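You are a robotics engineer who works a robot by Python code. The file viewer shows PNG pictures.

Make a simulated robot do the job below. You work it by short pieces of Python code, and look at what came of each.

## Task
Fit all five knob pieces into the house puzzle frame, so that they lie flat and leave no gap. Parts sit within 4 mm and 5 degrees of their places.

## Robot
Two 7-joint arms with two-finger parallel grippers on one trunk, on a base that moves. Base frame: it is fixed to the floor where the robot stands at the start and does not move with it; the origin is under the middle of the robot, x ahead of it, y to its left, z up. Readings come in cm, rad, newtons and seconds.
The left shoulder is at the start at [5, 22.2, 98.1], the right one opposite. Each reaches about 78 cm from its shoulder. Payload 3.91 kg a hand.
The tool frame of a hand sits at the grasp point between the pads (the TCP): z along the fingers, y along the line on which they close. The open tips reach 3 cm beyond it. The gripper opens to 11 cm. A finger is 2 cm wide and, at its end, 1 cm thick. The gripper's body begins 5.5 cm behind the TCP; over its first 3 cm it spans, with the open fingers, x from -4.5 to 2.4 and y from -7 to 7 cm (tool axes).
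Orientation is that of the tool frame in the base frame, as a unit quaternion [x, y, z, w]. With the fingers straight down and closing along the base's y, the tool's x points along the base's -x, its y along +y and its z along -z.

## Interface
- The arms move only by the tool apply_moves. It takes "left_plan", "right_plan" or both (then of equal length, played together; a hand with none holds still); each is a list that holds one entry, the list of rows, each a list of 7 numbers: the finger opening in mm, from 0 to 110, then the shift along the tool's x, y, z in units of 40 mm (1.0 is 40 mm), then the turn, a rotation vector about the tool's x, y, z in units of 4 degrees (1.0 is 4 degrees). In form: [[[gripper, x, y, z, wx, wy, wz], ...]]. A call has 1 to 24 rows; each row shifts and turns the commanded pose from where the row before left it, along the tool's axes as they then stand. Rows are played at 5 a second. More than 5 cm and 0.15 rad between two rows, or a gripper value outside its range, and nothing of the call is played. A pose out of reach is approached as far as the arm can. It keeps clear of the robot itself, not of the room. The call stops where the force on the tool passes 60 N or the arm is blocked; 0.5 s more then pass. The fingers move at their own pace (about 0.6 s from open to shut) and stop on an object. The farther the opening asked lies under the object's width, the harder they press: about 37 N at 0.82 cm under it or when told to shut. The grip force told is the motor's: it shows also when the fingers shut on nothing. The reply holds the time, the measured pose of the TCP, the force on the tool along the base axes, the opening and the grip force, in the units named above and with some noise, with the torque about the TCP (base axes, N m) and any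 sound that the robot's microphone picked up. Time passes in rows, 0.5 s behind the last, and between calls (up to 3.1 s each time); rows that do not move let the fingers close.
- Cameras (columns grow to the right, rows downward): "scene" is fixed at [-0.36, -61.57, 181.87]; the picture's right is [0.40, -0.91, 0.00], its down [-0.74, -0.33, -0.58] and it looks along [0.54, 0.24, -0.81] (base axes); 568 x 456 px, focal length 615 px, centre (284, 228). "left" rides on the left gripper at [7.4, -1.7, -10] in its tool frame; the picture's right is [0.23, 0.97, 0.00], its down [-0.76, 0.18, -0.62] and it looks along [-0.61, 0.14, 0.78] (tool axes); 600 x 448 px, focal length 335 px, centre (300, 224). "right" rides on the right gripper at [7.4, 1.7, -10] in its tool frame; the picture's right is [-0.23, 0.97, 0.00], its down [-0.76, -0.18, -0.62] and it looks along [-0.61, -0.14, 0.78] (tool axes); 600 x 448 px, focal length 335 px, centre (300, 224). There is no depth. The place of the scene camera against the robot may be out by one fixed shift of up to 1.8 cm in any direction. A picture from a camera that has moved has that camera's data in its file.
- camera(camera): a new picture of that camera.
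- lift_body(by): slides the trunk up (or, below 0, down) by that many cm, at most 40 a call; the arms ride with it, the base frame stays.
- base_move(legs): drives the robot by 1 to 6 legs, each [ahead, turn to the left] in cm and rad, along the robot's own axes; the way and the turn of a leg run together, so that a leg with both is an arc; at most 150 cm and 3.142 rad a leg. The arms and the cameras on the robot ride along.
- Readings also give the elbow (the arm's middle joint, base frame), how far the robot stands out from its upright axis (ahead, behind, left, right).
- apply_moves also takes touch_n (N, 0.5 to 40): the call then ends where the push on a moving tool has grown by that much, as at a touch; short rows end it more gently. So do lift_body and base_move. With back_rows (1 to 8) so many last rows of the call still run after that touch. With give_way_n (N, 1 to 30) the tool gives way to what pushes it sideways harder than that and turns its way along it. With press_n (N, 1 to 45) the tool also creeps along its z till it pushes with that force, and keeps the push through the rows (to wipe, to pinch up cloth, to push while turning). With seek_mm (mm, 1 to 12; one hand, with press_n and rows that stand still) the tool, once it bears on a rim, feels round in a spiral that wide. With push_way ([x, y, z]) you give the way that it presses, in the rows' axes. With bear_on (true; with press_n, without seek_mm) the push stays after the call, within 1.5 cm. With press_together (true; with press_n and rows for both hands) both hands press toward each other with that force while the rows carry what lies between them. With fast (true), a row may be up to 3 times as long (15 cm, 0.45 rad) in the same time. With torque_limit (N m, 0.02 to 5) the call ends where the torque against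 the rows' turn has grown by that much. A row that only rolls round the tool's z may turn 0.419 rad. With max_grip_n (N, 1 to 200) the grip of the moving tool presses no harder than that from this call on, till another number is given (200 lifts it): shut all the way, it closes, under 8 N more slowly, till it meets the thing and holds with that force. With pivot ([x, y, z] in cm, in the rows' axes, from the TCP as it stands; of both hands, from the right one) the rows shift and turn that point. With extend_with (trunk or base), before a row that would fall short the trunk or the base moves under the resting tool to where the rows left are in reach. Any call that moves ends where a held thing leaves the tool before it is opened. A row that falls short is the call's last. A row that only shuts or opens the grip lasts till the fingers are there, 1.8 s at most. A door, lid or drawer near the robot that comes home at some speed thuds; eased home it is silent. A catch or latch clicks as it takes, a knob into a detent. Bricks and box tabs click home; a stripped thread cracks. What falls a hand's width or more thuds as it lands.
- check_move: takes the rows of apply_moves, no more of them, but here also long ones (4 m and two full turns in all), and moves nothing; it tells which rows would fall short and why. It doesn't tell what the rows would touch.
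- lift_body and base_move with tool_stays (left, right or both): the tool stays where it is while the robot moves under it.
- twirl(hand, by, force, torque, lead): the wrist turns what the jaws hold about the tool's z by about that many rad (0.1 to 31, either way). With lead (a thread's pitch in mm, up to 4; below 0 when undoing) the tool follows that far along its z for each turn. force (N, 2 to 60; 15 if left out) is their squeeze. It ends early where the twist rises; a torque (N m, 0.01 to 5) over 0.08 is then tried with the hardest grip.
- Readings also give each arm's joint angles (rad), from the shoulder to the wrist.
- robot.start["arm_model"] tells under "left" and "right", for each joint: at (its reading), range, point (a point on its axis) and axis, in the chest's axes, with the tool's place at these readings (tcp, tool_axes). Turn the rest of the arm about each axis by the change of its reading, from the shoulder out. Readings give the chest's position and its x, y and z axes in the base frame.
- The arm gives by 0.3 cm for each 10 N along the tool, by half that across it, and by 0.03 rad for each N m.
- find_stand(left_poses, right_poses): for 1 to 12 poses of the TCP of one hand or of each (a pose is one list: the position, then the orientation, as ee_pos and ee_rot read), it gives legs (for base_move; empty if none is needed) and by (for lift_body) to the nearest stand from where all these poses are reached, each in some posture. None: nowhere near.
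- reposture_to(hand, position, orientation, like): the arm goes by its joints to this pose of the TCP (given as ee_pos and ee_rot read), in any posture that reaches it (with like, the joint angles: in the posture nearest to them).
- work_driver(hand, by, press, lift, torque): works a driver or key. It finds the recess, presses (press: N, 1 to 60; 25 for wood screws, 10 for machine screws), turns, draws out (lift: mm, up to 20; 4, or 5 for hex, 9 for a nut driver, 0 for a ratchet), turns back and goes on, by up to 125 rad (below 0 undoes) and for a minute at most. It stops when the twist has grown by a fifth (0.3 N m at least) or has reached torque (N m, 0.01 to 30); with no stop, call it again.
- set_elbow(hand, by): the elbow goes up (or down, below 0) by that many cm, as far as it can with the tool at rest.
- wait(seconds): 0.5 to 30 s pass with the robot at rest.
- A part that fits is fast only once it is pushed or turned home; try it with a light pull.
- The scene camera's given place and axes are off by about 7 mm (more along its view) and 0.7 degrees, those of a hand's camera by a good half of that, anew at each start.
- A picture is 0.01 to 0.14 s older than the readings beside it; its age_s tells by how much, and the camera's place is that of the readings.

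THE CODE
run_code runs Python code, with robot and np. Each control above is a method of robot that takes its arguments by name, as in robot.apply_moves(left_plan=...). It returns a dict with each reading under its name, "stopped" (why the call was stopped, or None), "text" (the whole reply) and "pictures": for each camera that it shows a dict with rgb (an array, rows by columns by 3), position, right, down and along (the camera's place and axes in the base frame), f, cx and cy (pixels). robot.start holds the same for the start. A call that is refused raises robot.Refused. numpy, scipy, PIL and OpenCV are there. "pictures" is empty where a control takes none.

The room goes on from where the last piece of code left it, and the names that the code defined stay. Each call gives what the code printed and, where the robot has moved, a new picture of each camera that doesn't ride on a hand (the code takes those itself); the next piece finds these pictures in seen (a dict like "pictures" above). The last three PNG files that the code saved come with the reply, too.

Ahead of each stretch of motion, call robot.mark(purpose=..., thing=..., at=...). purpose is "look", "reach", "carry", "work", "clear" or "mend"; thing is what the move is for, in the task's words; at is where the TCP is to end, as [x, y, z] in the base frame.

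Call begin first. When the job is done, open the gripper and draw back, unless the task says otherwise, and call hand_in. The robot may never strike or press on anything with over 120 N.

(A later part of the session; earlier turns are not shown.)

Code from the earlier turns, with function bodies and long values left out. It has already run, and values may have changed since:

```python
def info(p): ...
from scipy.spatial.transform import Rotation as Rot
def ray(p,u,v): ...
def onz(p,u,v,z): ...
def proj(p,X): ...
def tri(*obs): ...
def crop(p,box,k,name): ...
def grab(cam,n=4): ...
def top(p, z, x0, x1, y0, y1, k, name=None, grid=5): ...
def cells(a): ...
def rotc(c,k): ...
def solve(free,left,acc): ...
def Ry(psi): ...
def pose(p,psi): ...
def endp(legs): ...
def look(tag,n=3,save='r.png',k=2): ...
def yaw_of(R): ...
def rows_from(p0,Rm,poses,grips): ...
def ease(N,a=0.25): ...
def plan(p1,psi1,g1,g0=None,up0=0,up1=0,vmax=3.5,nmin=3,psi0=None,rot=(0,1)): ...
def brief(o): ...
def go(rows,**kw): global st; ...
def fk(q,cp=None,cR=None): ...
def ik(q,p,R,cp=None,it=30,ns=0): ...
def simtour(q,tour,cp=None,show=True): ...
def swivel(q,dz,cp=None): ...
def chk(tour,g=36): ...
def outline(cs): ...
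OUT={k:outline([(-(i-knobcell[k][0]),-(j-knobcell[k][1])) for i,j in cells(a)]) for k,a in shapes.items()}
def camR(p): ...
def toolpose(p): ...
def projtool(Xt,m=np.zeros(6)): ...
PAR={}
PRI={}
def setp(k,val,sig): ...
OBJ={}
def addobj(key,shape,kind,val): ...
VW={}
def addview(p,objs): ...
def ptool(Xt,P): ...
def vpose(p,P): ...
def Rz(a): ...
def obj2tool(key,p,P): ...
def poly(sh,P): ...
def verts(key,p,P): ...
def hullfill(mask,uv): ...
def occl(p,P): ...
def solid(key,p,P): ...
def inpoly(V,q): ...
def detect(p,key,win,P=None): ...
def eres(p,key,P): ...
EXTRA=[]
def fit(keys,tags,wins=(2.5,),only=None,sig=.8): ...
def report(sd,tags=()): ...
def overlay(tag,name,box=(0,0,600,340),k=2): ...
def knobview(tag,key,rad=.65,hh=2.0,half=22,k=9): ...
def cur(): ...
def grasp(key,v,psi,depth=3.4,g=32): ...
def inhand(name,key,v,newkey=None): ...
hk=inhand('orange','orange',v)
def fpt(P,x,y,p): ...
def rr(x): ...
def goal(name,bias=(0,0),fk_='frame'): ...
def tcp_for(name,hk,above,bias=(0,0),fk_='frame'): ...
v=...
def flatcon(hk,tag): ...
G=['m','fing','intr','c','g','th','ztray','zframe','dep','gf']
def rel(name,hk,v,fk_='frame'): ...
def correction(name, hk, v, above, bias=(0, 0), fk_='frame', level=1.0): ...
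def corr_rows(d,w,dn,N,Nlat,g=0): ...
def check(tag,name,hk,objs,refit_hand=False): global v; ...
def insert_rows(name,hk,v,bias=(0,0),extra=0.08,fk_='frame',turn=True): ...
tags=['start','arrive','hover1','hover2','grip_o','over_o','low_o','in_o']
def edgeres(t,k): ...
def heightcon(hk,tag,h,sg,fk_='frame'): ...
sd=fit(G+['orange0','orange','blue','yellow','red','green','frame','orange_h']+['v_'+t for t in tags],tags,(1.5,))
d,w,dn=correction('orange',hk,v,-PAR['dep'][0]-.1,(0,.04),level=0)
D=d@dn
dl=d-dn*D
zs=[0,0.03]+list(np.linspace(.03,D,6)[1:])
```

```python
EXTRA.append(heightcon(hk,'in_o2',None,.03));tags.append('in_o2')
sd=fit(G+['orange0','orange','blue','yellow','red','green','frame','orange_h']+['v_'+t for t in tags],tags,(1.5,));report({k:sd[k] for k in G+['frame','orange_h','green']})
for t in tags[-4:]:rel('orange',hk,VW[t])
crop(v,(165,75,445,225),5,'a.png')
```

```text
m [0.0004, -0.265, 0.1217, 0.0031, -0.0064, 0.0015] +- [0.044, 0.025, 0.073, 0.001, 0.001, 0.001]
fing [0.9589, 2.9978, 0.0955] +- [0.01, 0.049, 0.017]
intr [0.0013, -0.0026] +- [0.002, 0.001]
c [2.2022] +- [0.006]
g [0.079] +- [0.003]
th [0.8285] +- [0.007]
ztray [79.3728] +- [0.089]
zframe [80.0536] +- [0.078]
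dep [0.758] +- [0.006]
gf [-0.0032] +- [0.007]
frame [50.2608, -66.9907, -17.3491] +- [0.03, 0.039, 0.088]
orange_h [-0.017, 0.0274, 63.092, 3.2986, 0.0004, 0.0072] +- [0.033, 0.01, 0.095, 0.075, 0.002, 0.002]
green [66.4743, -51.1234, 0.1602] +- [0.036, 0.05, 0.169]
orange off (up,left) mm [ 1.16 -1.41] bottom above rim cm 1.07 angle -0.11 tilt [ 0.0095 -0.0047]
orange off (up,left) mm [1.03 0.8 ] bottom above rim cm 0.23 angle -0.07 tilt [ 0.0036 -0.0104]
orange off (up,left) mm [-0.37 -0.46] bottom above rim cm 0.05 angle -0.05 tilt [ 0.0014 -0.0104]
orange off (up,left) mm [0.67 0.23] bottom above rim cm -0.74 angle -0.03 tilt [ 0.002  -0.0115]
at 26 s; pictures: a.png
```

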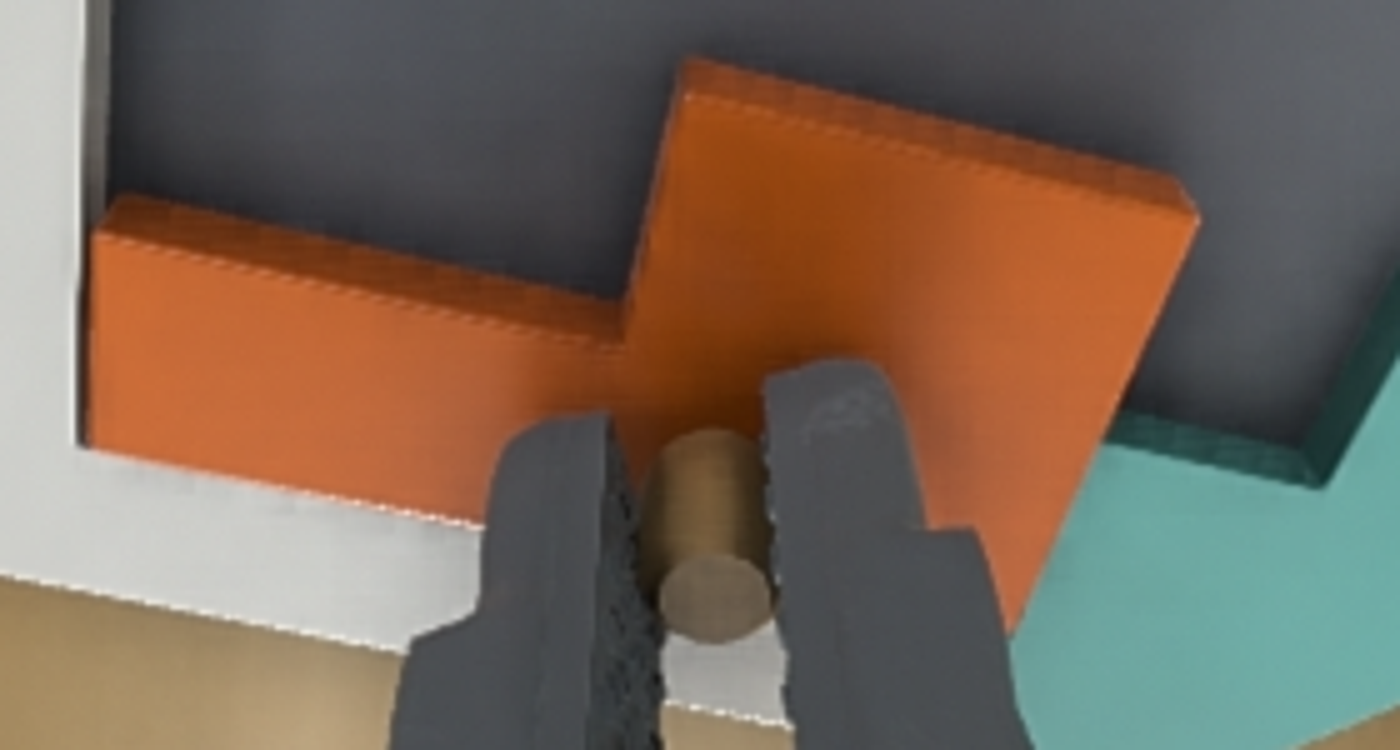

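```python
def plan2(p1,psi1,g1,g0=None,pre=2.0,post=1.0,up0=4,up1=3,vmax=3.8,nmin=4):
    p0,Rm=cur();p1=np.array(p1,float);psi0=yaw_of(Rm)
    if psi0>90:psi0-=360
    if g0 is None:g0=g1
    Z=np.array([0,0,1.]);a=p0+pre*Z;b=p1+post*Z;u=np.linspace(0,1,400)[:,None]
    Bz=np.vstack([p0,(1-u)**3*a+3*u*(1-u)**2*(a+up0*Z)+3*u*u*(1-u)*(b+up1*Z)+u**3*b,p1])
    L=np.r_[0,np.cumsum(np.linalg.norm(np.diff(Bz,axis=0),axis=1)+1e-9)]
    for N in range(nmin,24):
        s=ease(N)*L[-1];ps=np.stack([np.interp(s,L,Bz[:,i]) for i in range(3)],1)
        f=np.clip((s-pre)/(L[-1]-pre-post),0,1);ys=psi0+(psi1-psi0)*f
        if np.max(np.diff(np.r_[0,s]))<=vmax and np.max(np.abs(np.diff(np.r_[psi0,ys])))<=8.4:break
    tilt=Rot.from_matrix(Rm@Ry(psi0).T).as_rotvec()
    return rows_from(p0,Rm,[(p,Rot.from_rotvec(tilt*(1-k)).as_matrix()@Ry(y)) for p,y,k in zip(ps,ys,f)],g0+(g1-g0)*np.clip(f/.5,0,1))
def placed(name,hk,v):
    t,R=vpose(v,PAR);Ro,to=obj2tool(hk,v,PAR);A=R@Ro;X=t+R@to
    addobj(name+'_p',name,'placed',[X[0],X[1],np.degrees(np.arctan2(A[1,0],A[0,0]))]);PRI[name+'_p'][1][:]=[.15,.15,1.5]
setp('proud',0.03,.04)
placed('orange',hk,v)
def next_hover(name,psi,objs,tag):
    global v
    o=PAR[name];tgt=[float(o[0]),float(o[1]),85.3]
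    rows=plan2(tgt,psi,32,g0=26,pre=2.2,post=.5,up0=3,up1=2.5)
    c_=robot.check_move(right_plan=[rows])['text'];print(len(rows),c_);assert c_.startswith('every')
    robot.mark(purpose='clear',thing=OBJ[hk][0]+' knob piece',at=[float(x) for x in cur()[0]])
    go([[26,0,0,0,0,0,0]])
    rv=look('rel_'+tag,n=2,save=None)
    robot.mark(purpose='reach',thing=name+' knob piece',at=[tgt[0],tgt[1],82.7])
    go(rows)
    v=look(tag,n=2,save=None);addview(v,objs);overlay(tag,'a.png');crop(rv,(100,0,560,280),3,'b.png');return rv
rv=next_hover('green',-62.5,['green','frame'],'hover_g')
```

```text
12 every row is in reach
t 27.0 stopped None pos [47.44, -71.79, 83.35] yaw -80.51 z-axis [0.0011 0.0043] F [-0.2, 0.5, 0.4] M [-0.02, -0.01, -0.01] w 2.57 gf 0.1 
  j [1.072, 2.417, -2.18, 1.546, -0.953, 0.719, -2.44] elbow [33.51, -57.74, 123.14] chest [21.39, -13.98, 114.13]
  >> right_mean force: [-0.54, -0.16, 0.24]
  >> right joints allow a turn about the tool's z of: [6.283, -0.698]
t 29.8 stopped None pos [66.41, -51.03, 85.17] yaw -62.52 z-axis [ 0.0003 -0.0072] F [-0.1, 0.3, 0.4] M [0.0, 0.0, 0.02] w 3.16 gf 0.1 
  j [0.456, 2.093, -1.349, 1.918, -1.265, 0.684, -1.719] elbow [48.25, -54.8, 125.95] chest [21.4, -13.98, 114.13]
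  >> right joints allow a turn about the tool's z of: [6.283, -1.222]
at 30 s; pictures: scene, a.png, b.png
```

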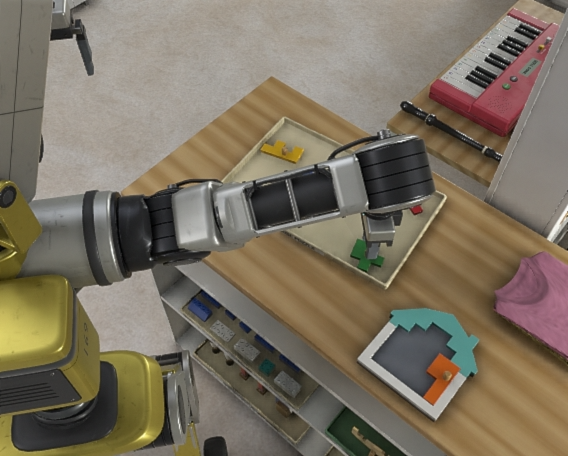

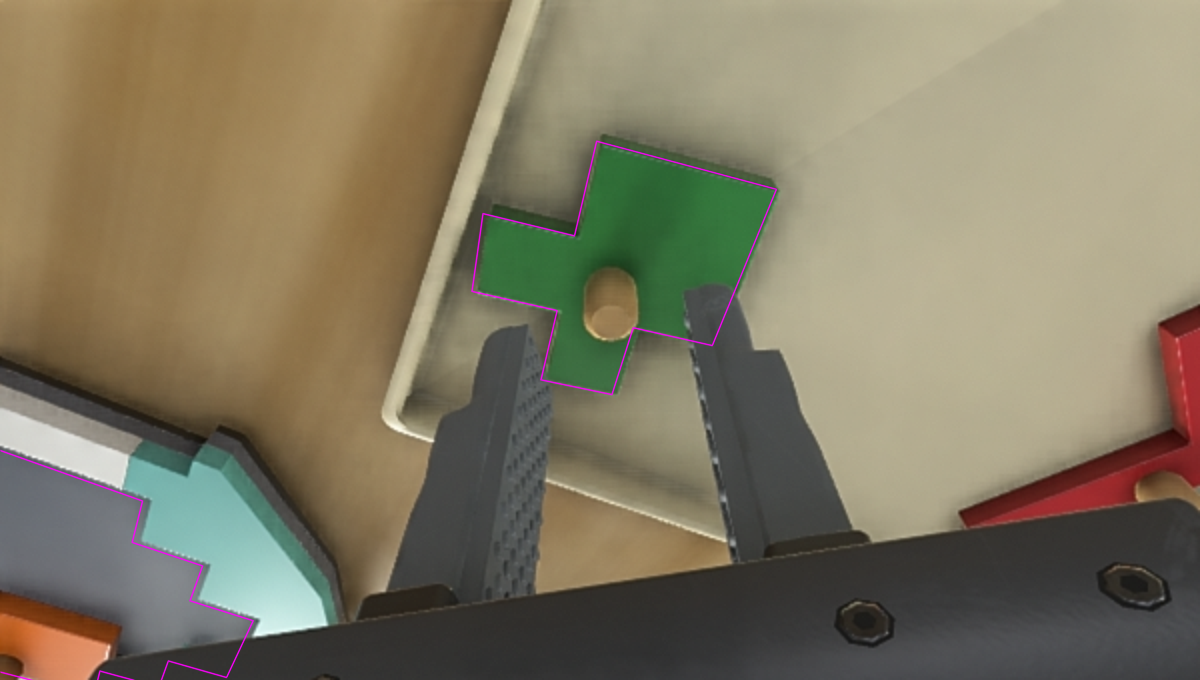

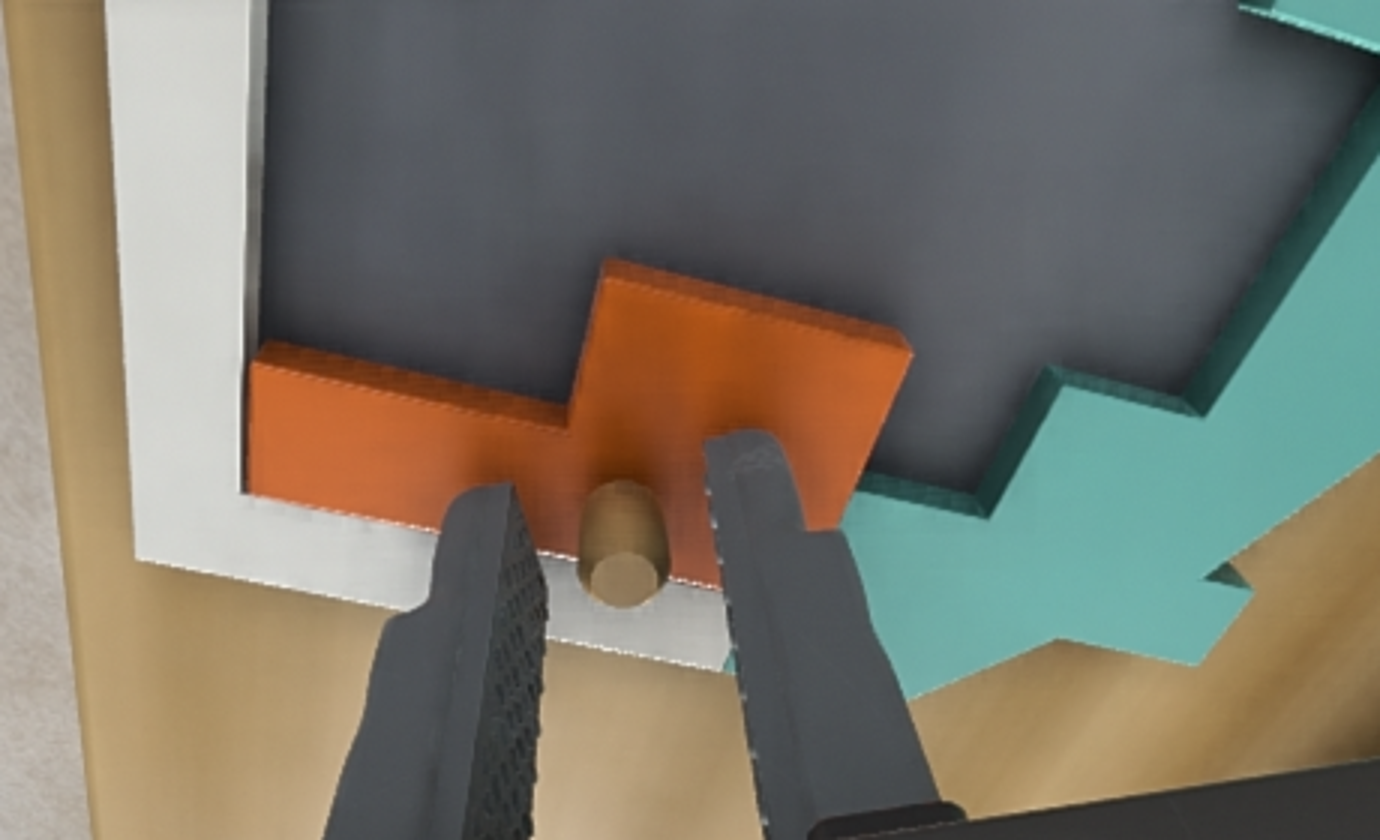

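```python
def loosen(tag):PRI['v_'+tag][1][:]=[.06,.06,.06,.0012,.0012,.0012]
loosen('hover_g');v['objs']=['green','frame','red']
sd=fit(['v_hover_g'],['hover_g'],(4,2));tags.append('hover_g')
objs_all=['orange0','orange','blue','yellow','red','green','frame','orange_h']
def bundle(show=()):
    sd=fit(G+objs_all+['v_'+t for t in tags],tags,(1.5,));report({k:sd[k] for k in list(show)})
bundle(G+['green','frame'])
k=obj2tool('green',v,PAR)[1];print(k);assert np.hypot(*k[:2])<.4
grasp('green',v,-62.5)
v=look('grip_g',n=2,save=None);addview(v,['green','frame','red']);loosen('grip_g')
fit(['v_grip_g'],['grip_g'],(4,2),only=['frame','red'])
hk=inhand('green','green',v);PRI[hk][1][4:]=.004
EXTRA.append(flatcon(hk,'grip_g'));tags.append('grip_g');objs_all.append(hk);bundle([hk,'ztray'])
print(np.round(v['tp'][0],3),yaw_of(v['tp'][1]),v['tp'][1][:,2])
overlay('grip_g','a.png')
```

```text
m [0.0085, -0.2614, 0.1035, 0.003, -0.0062, 0.0018] +- [0.042, 0.021, 0.072, 0.001, 0.001, 0.001]
fing [0.9594, 2.9981, 0.0978] +- [0.01, 0.049, 0.017]
intr [0.0021, -0.0021] +- [0.002, 0.001]
c [2.2078] +- [0.004]
g [0.0798] +- [0.003]
th [0.8278] +- [0.006]
ztray [79.3036] +- [0.081]
zframe [80.0196] +- [0.075]
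dep [0.761] +- [0.006]
gf [-0.0021] +- [0.007]
green [66.469, -51.1622, 0.1898] +- [0.028, 0.039, 0.113]
frame [50.291, -66.9974, -17.3836] +- [0.028, 0.038, 0.079]
[ 0.06113564 -0.05820745  5.99151197]
t 31.6 stopped None pos [66.32, -50.99, 82.7] yaw -62.52 z-axis [0.0059 0.0058] F [0.9, 0.4, -0.8] M [0.0, 0.01, 0.0] w 1.17 gf 27.2 
  j [0.438, 2.026, -1.386, 1.883, -1.292, 0.621, -1.707] elbow [49.15, -55.3, 124.45] chest [21.39, -13.98, 114.13]
  >> right_mean force: [0.09, 0.0, 0.04]
  >> right joints allow a turn about the tool's z of: [6.283, -1.222]
green_h [-0.0733, -0.0097, 63.019, 3.3483, 0.0185, -0.0021] +- [0.011, 0.009, 0.27, 0.024, 0.011, 0.007]
grip_g {'green_h': (136, 0.13), 'frame': (34, 0.1)}
green_h [-0.0783, 0.0033, 62.5467, 3.3451, -0.0021, -0.001] +- [0.033, 0.012, 0.144, 0.075, 0.003, 0.003]
ztray [79.3221] +- [0.079]
[ 66.601 -51.148  82.71 ] -62.407204375954 [ 0.00496252  0.00676685 -0.99996479]
at 32 s; pictures: scene, a.png
```

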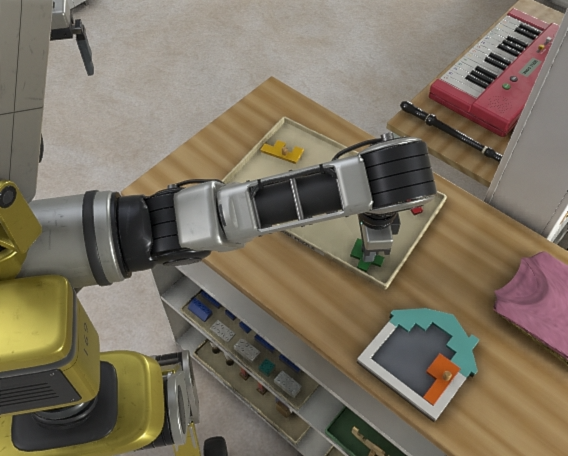

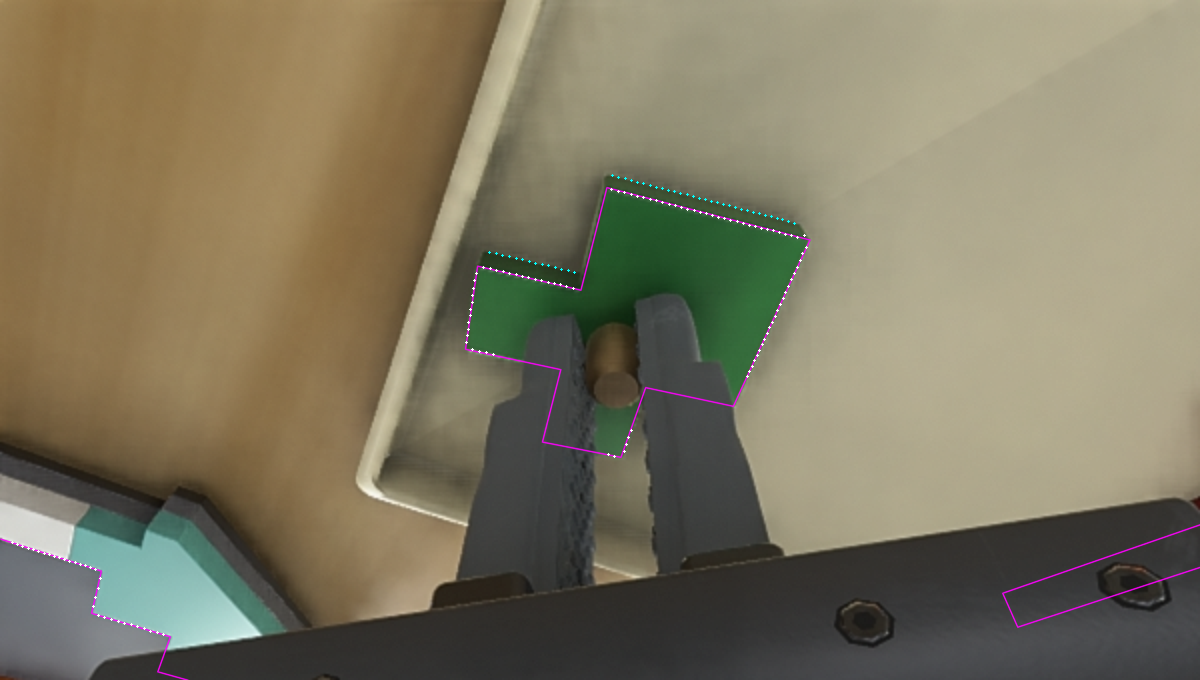

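```python
def carry(name,hk,objs,tag,above=.5,bias=(0,0),pre=2.5,up0=3,up1=2.5,post=2.0):
    global v
    tgt,psi=tcp_for(name,hk,above,bias);print(np.round(tgt,2),psi)
    rows=plan2(tgt,psi,0,pre=pre,post=post,up0=up0,up1=up1);c_=robot.check_move(right_plan=[rows])['text'];print(len(rows),c_);assert c_.startswith('every')
    robot.mark(purpose='carry',thing=name+' knob piece',at=[float(tgt[0]),float(tgt[1]),float(tgt[2]-above-.78)])
    go(rows)
    return check(tag,name,hk,objs)
carry('green',hk,['frame','orange_p'],'over_g')
```

```text
[ 53.12 -68.97  84.69] -79.95830871864888
10 every row is in reach
t 34.0 stopped None pos [52.75, -68.86, 84.74] yaw -80.10 z-axis [ 0.0007 -0.0085] F [-0.1, 0.3, -0.3] M [-0.01, 0.02, 0.02] w 1.18 gf 27.7 
  j [0.902, 2.328, -2.037, 1.634, -0.934, 0.674, -2.285] elbow [37.37, -57.29, 125.17] chest [21.39, -13.98, 114.14]
  >> right joints allow a turn about the tool's z of: [6.283, -0.873]
v_over_g [-0.0518, -0.051, -0.0415, 0.0014, -0.001, -0.0025] +- 
over_g {'green_h': (118, 0.31), 'frame': (185, 0.11), 'orange_p': (117, 0.26)}
[ 52.911 -68.947  84.667] -79.99 [-0.0012 -0.0074 -1.    ]
green off (up,left) mm [-2.32 -1.26] bottom above rim cm 0.43 angle -0.18 tilt [-0.0003  0.0077]
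at 34 s; pictures: scene, a.png
```

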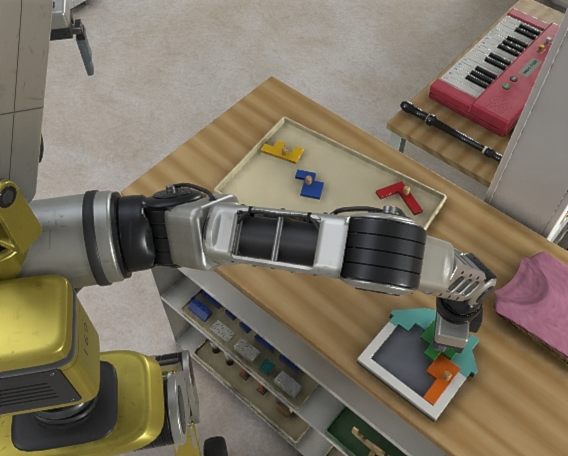

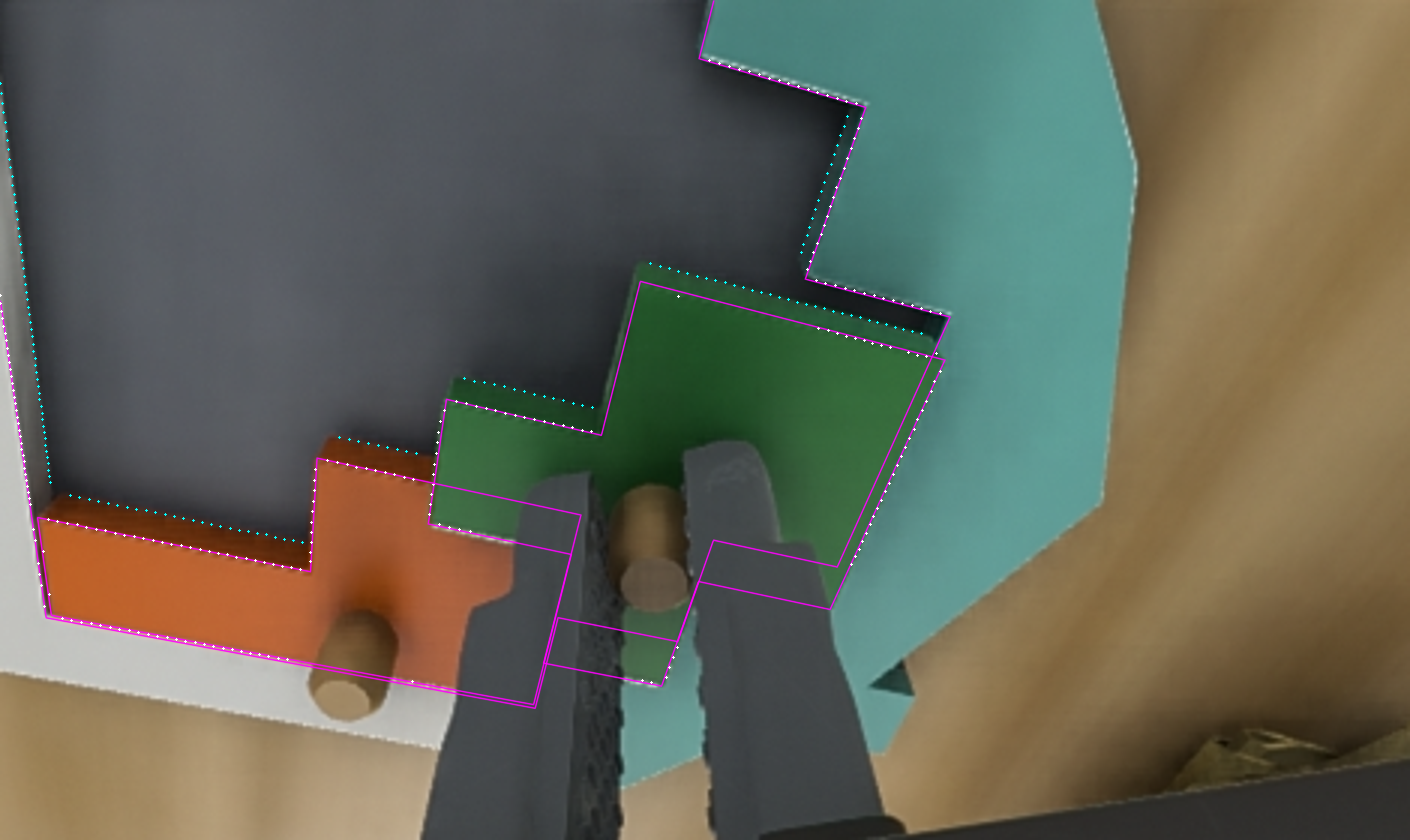

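```python
loosen('over_g');tags.append('over_g');objs_all+=['orange_p','proud'];bundle([hk,'orange_p','proud','frame'])
rel('green',hk,v)
def placed_off(name,fk_='frame'):
    o=PAR[name+'_p'];gp,ga=goal(name,fk_=fk_);e=Rz(PAR[fk_][2]).T@np.array([o[0]-gp[0],o[1]-gp[1],0]);print(name,'placed off mm',np.round(e[:2]*10,2),'deg %.2f'%((o[2]-ga+180)%360-180))
placed_off('orange')
d,w,dn=correction('green',hk,v,0.16,(0,-.02),level=0);print(d,np.degrees(w))
go(corr_rows(d,w,dn,3,2))
check('low_g','green',hk,['frame','orange_p'])
```

```text
green_h [-0.0735, 0.0046, 62.5702, 3.3329, -0.0009, -0.0002] +- [0.031, 0.011, 0.121, 0.073, 0.003, 0.003]
orange_p [47.647, -71.9375, -17.0592] +- [0.033, 0.043, 0.204]
proud [0.0568] +- [0.033]
frame [50.314, -66.992, -17.3901] +- [0.025, 0.035, 0.073]
green off (up,left) mm [-2.16 -1.17] bottom above rim cm 0.50 angle -0.04 tilt [-0.0006  0.0077]
orange placed off mm [ 0.35 -0.07] deg 0.33
[-0.01072088  0.23680029  0.33630461] [-0.          0.         -0.04151271]
t 34.9 stopped None pos [53.02, -68.71, 84.4] yaw -80.02 z-axis [ 0.0007 -0.0085] F [0.4, 0.5, -0.5] M [0.02, -0.03, -0.02] w 1.18 gf 27.6 
  j [0.902, 2.318, -2.037, 1.632, -0.935, 0.668, -2.278] elbow [37.8, -57.49, 125.25] chest [21.4, -13.98, 114.14]
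  >> right joints allow a turn about the tool's z of: [6.283, -0.873]
v_low_g [-0.0006, 0.0442, -0.0004, 0.0003, -0.0001, 0.0008] +- 
low_g {'green_h': (123, 0.19), 'frame': (175, 0.07), 'orange_p': (122, 0.16)}
[ 53.148 -68.914  84.425] -80.04 [-0.0018 -0.0072 -1.    ]
green off (up,left) mm [-0.02  0.7 ] bottom above rim cm 0.26 angle -0.03 tilt [0.0003 0.0077]
at 35 s; pictures: scene, a.png
```

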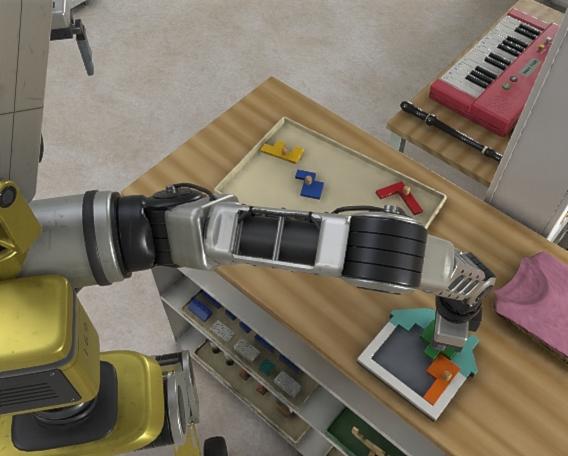

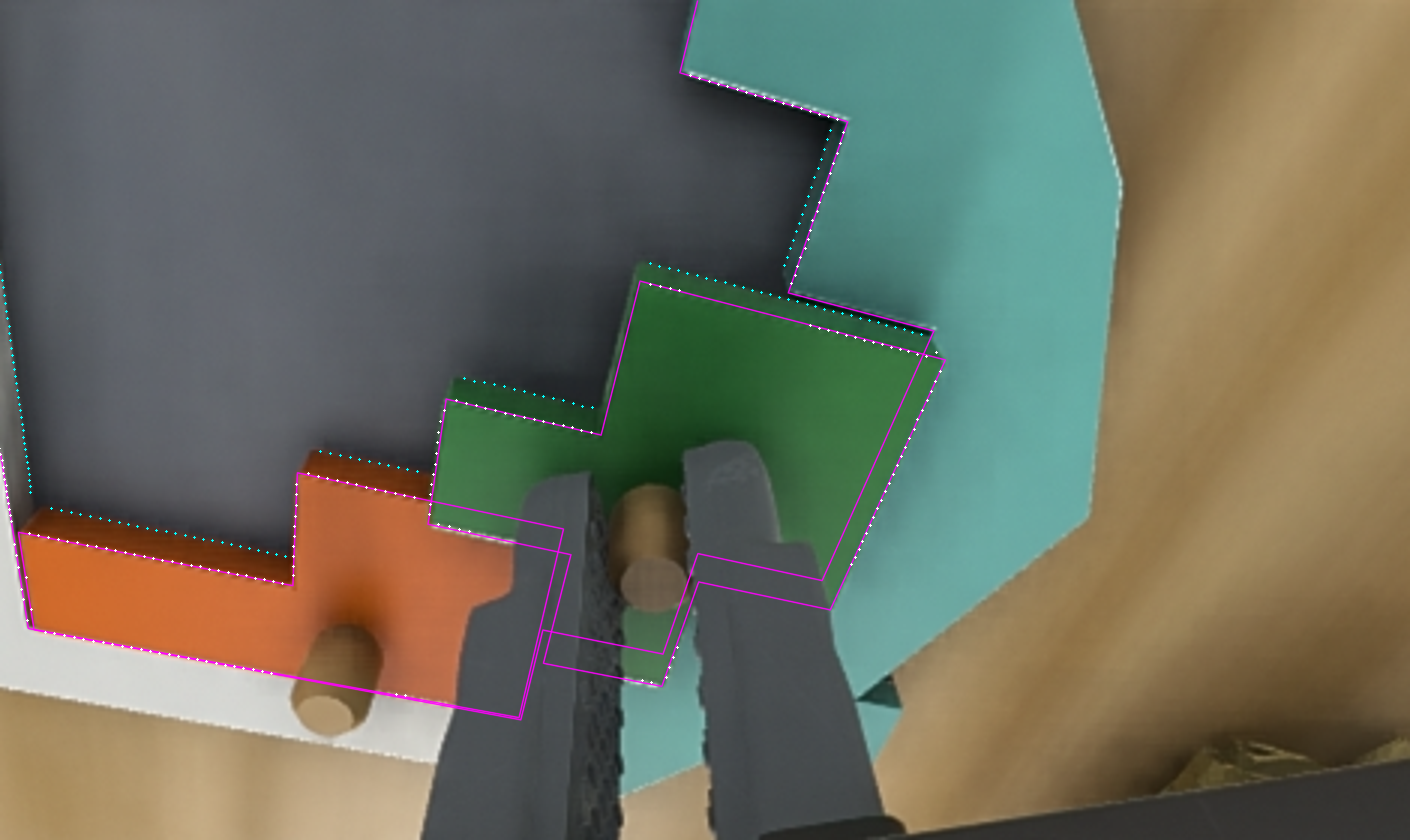

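```python
go(insert_rows('green',hk,v,bias=(0,.02),turn=False,extra=.1),touch_n=3)
check('in_g','green',hk,['frame','orange_p'])
crop(v,(165,20,445,245),5,'b.png')
```

```text
t 36.5 stopped stopped in row 5 (right hand): the force on the tool changed by as much as was asked; the commanded pose now lies on the row's line, as far along as the tool got pos [53.14, -68.83, 84.13] yaw -80.10 z-axis [ 0.0007 -0.0085] F [0.6, -0.2, 1.6] M [0.0, -0.04, 0.02] w 1.19 gf 27.4 
  j [0.908, 2.313, -2.044, 1.625, -0.934, 0.665, -2.279] elbow [37.83, -57.55, 125.14] chest [21.39, -13.98, 114.14]
  >> right joints allow a turn about the tool's z of: [6.283, -0.873]
  >> stopped in row 5 (right hand): the force on the tool changed by as much as was asked; the commanded pose now lies on the row's line, as far along as the tool got
v_in_g [0.0229, -0.0669, -0.1019, -0.0003, -0.0001, -0.0] +- 
in_g {'green_h': (132, 0.24), 'frame': (178, 0.08), 'orange_p': (125, 0.14)}
[ 53.178 -68.852  84.317] -79.95 [ 0.0011 -0.0049 -1.    ]
green off (up,left) mm [0.72 0.47] bottom above rim cm 0.05 angle 0.01 tilt [-0.002   0.0053]
at 36 s; pictures: scene, a.png, b.png
```

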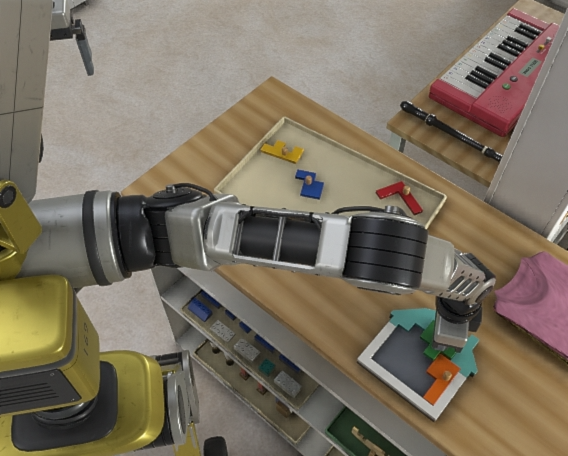

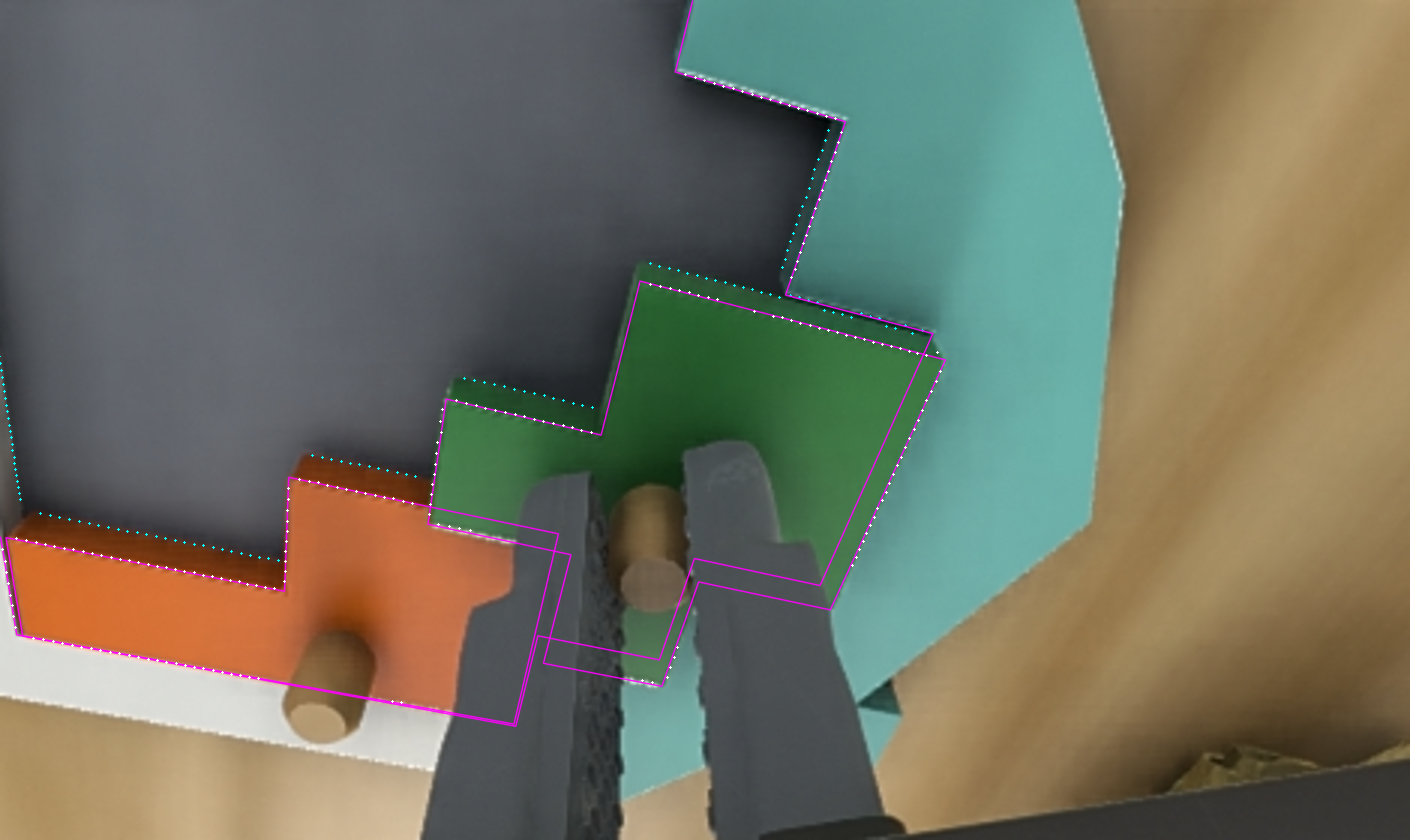

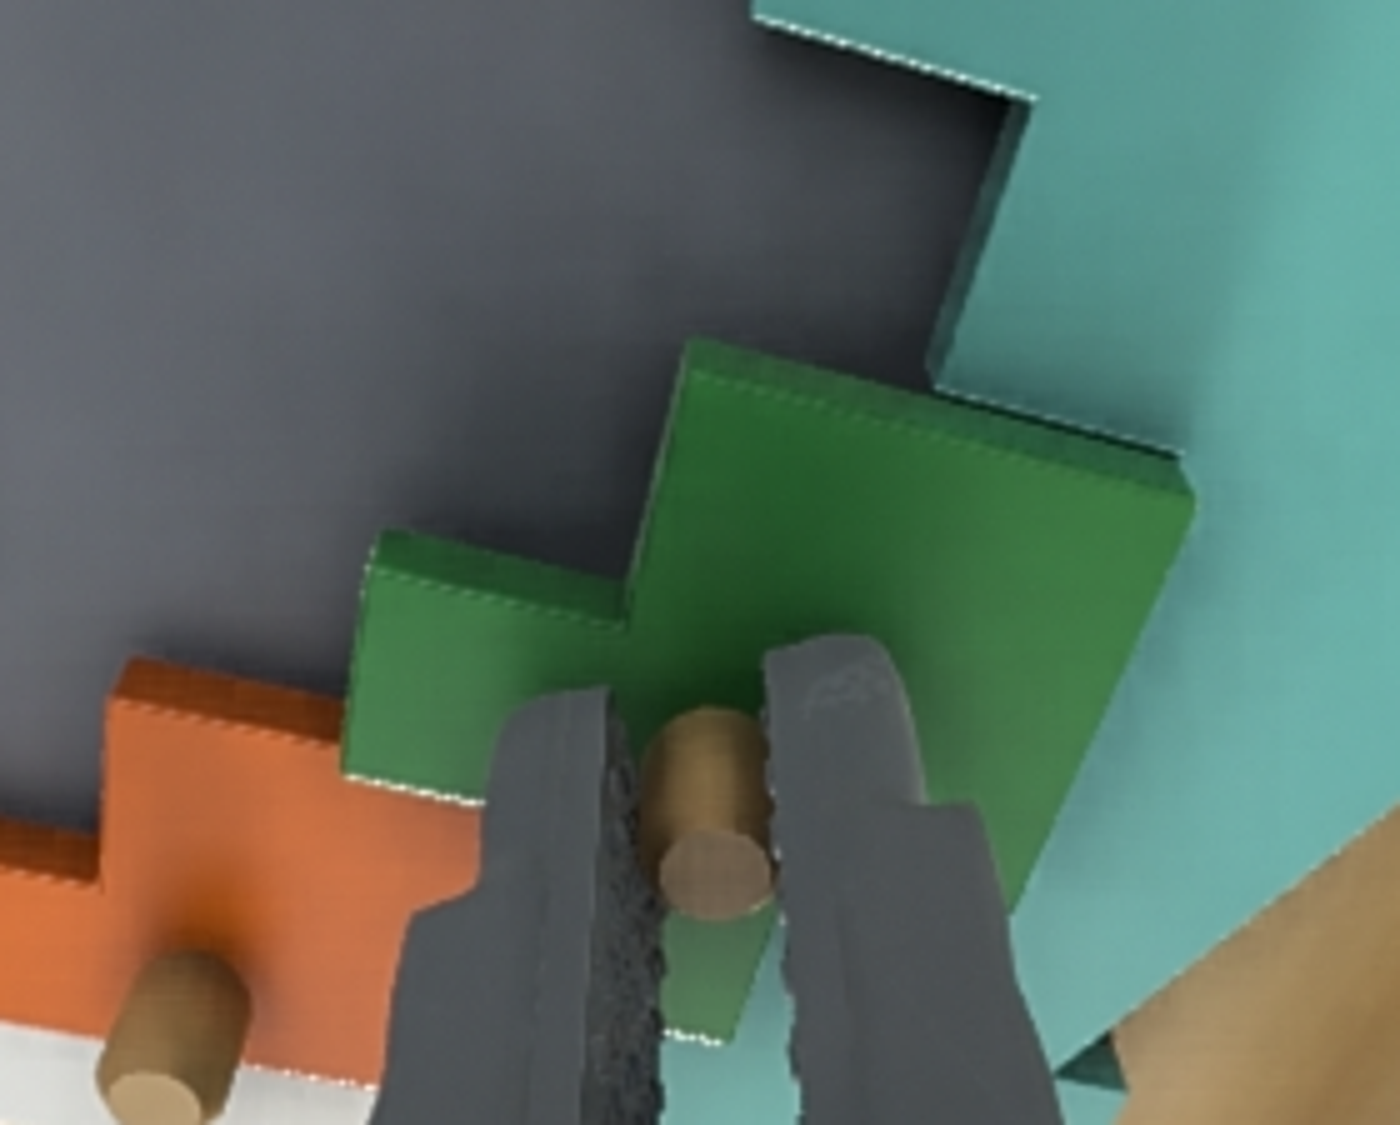

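```python
def retry(name,hk,v,bias,tag,objs,turn=False):
    d,w,dn=correction(name,hk,v,-PAR['dep'][0]-.1,bias,level=0);D=d@dn;dl=d-dn*D;print(dl,D)
    Rw=Rot.from_rotvec(w*turn).as_matrix()
    zs=[-.01,0.02]+list(np.linspace(.02,D,6)[1:])
    go(rows_from(np.zeros(3),np.eye(3),[(dn*a+dl,Rw) for a in zs],[0]*len(zs)),touch_n=3)
    return check(tag,name,hk,objs)
retry('green',hk,v,(-.015,.015),'in_g2',['frame','orange_p'])
crop(v,(165,20,445,245),5,'b.png')
```

```text
[ 1.20938121e-02 -9.19586679e-02 -9.00063601e-05] 0.9093188361232296
t 38.7 stopped stopped in row 7 (right hand): the force on the tool changed by as much as was asked; the commanded pose now lies on the row's line, as far along as the tool got pos [53.11, -68.91, 83.26] yaw -80.10 z-axis [ 0.0007 -0.0085] F [0.3, 0.6, 0.4] M [0.05, 0.0, -0.02] w 1.2 gf 27.0 
  j [0.923, 2.297, -2.068, 1.616, -0.935, 0.649, -2.283] elbow [37.97, -57.82, 124.51] chest [21.39, -13.98, 114.14]
  >> right joints allow a turn about the tool's z of: [6.283, -0.873]
  >> stopped in row 7 (right hand): the force on the tool changed by as much as was asked; the commanded pose now lies on the row's line, as far along as the tool got
v_in_g2 [0.0088, -0.0546, 0.0085, 0.0001, 0.0001, 0.0002] +- 
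in_g2 {'green_h': (134, 0.2), 'frame': (186, 0.06), 'orange_p': (129, 0.16)}
[ 53.054 -68.904  83.427] -80.0 [ 3.0e-04 -6.1e-03 -1.0e+00]
green off (up,left) mm [-0.5  -0.35] bottom above rim cm -0.73 angle -0.03 tilt [-0.0013  0.0063]
at 39 s; pictures: scene, a.png, b.png
```

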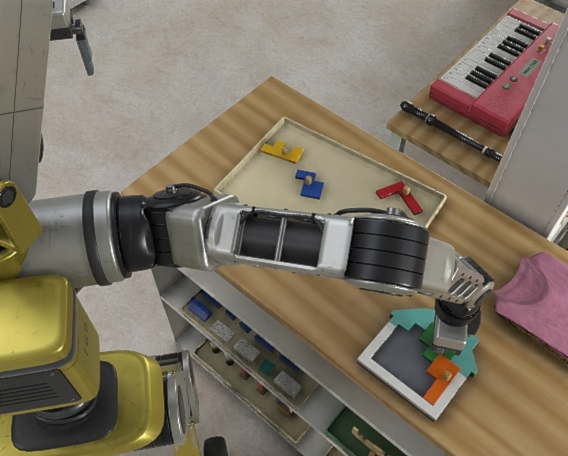

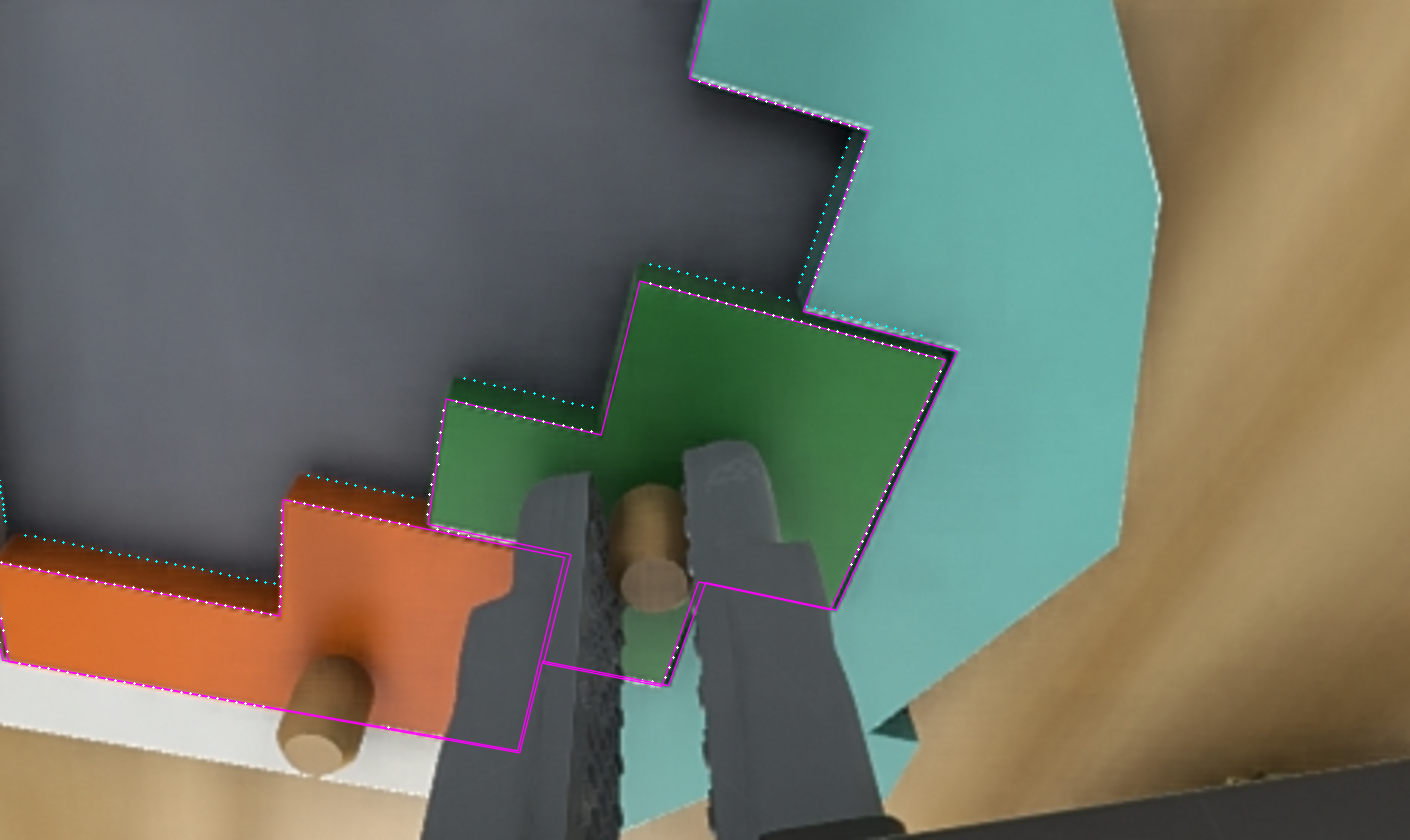

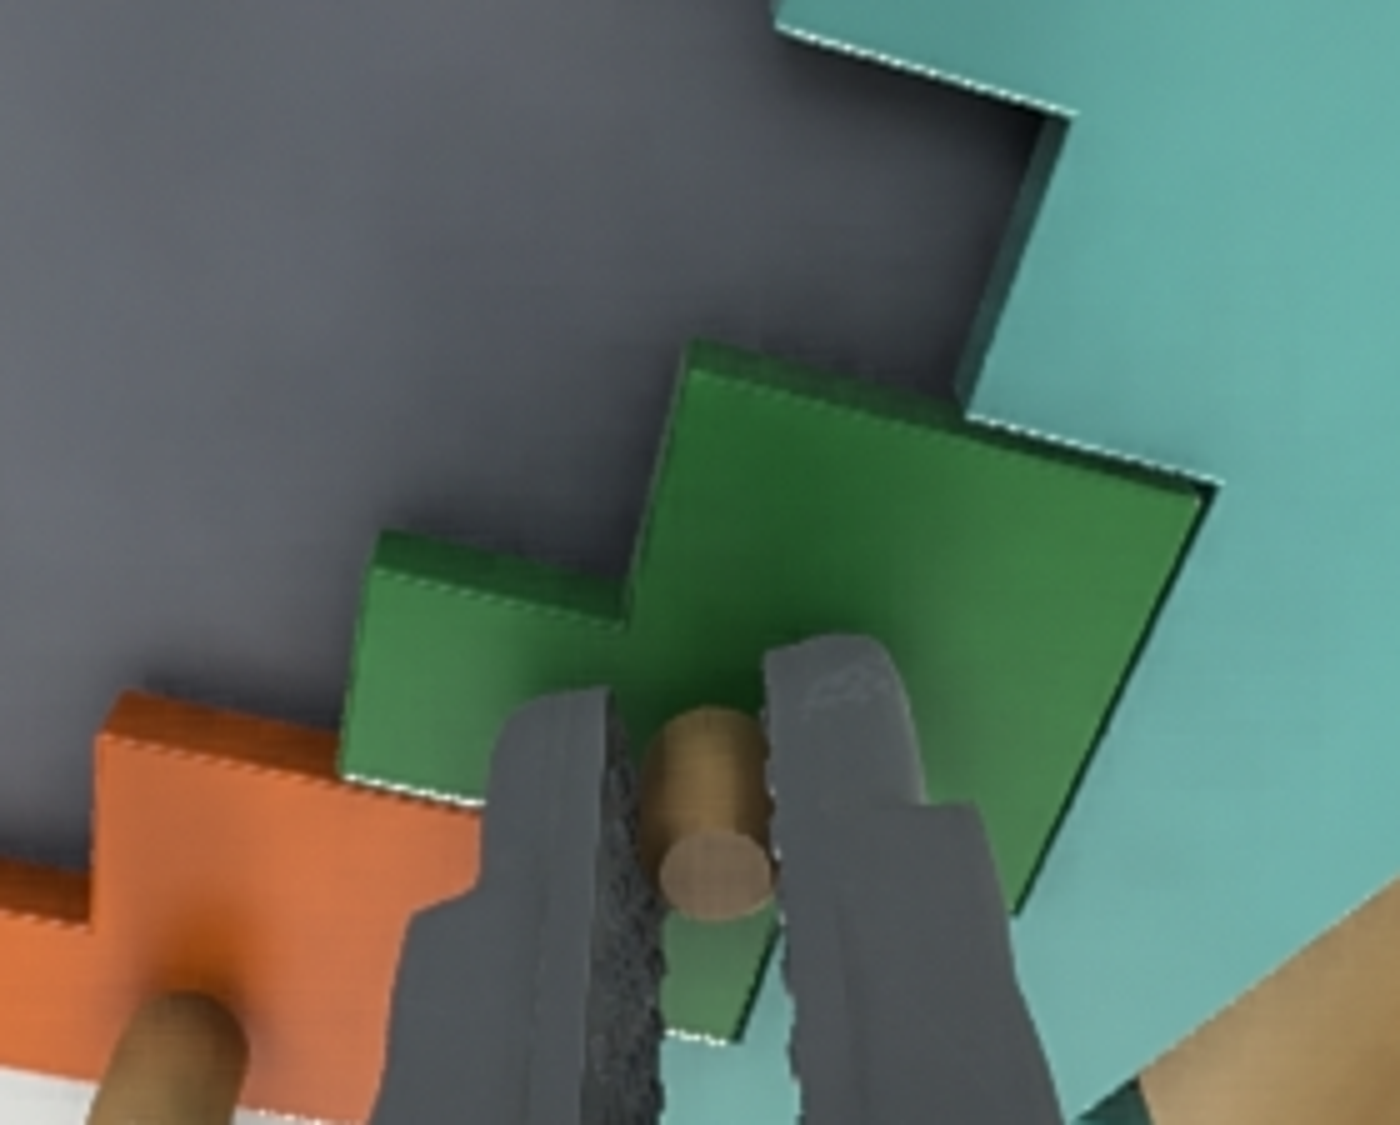

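```python
def next_hover(name,psi,objs,tag,nudge=None,pobjs=()):
    global v
    o=PAR[name];tgt=[float(o[0]),float(o[1]),85.3];prev=OBJ[hk][0]
    rows=plan2(tgt,psi,32,g0=26,pre=2.4,post=.5,up0=3,up1=2.5)
    c_=robot.check_move(right_plan=[rows])['text'];print(len(rows),c_);assert c_.startswith('every')
    pre=[]
    if nudge is not None:
        Rf,_=obj2tool('frame',v,PAR);d=Rf@np.array([nudge[0],nudge[1],0])/4;pre=[[0,*map(float,d),0,0,0],[0,0,0,0,0,0,0]]
    robot.mark(purpose='clear',thing=prev+' knob piece',at=[float(x) for x in cur()[0]])
    go(pre+[[26,0,0,0,0,0,0]])
    placed(prev,hk,v)
    rv=look('rel_'+prev,n=2,save=None);addview(rv,['frame',prev+'_p']+list(pobjs));loosen(rv['tag'])
    fit(['v_'+rv['tag'],prev+'_p'],[rv['tag']],(4,2,1.5));placed_off(prev)
    robot.mark(purpose='reach',thing=name+' knob piece',at=[tgt[0],tgt[1],82.7])
    go(rows)
    v=look(tag,n=2,save=None);addview(v,objs);loosen(tag);overlay(tag,'a.png');crop(rv,(100,0,560,280),3,'b.png');return rv
for t in('low_g','in_g'):loosen(t)
tags+=['in_g'];EXTRA.append(heightcon('green_h','in_g',0.045,.015))
print(chk([([53,-69,88],-80),([84.8,-53.4,87],-180),([84.8,-53.4,82.7],-180),([84.8,-53.4,88],-180),([48.8,-60.8,88],-65),([48.8,-60.8,83.4],-65),([48.8,-60.8,88],-65),([84.6,-25.3,87],10),([84.6,-25.3,82.7],10),([84.6,-25.3,87],10),([50.2,-63.5,88],-96),([50.2,-63.5,83.4],-96)]))
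rv=next_hover('red',-180,['red'],'hover_r',nudge=(.08,0),pobjs=['orange_p'])
```

```text
every row is in reach
18 every row is in reach
t 39.6 stopped None pos [53.16, -68.93, 83.26] yaw -80.18 z-axis [-0.0023 -0.0059] F [-0.1, 0.0, -0.1] M [0.02, 0.01, -0.01] w 2.57 gf 0.0 
  j [0.923, 2.295, -2.068, 1.613, -0.934, 0.651, -2.283] elbow [37.97, -57.82, 124.51] chest [21.39, -13.98, 114.14]
  >> right_mean force: [-0.06, 0.1, -0.06]
  >> right joints allow a turn about the tool's z of: [6.283, -0.873]
green placed off mm [ 0.74 -0.35] deg 0.00
t 43.7 stopped None pos [84.7, -53.45, 85.12] yaw -179.88 z-axis [-0.006  0.006] F [0.2, 0.5, 0.1] M [0.01, -0.03, 0.0] w 3.17 gf 0.0 
  j [0.171, 1.393, -0.241, 0.979, -1.674, 1.424, 0.035] elbow [56.13, -52.71, 108.54] chest [21.39, -13.98, 114.1]
  >> right joints allow a turn about the tool's z of: [2.967, -2.967]
at 44 s; pictures: scene, a.png, b.png
```

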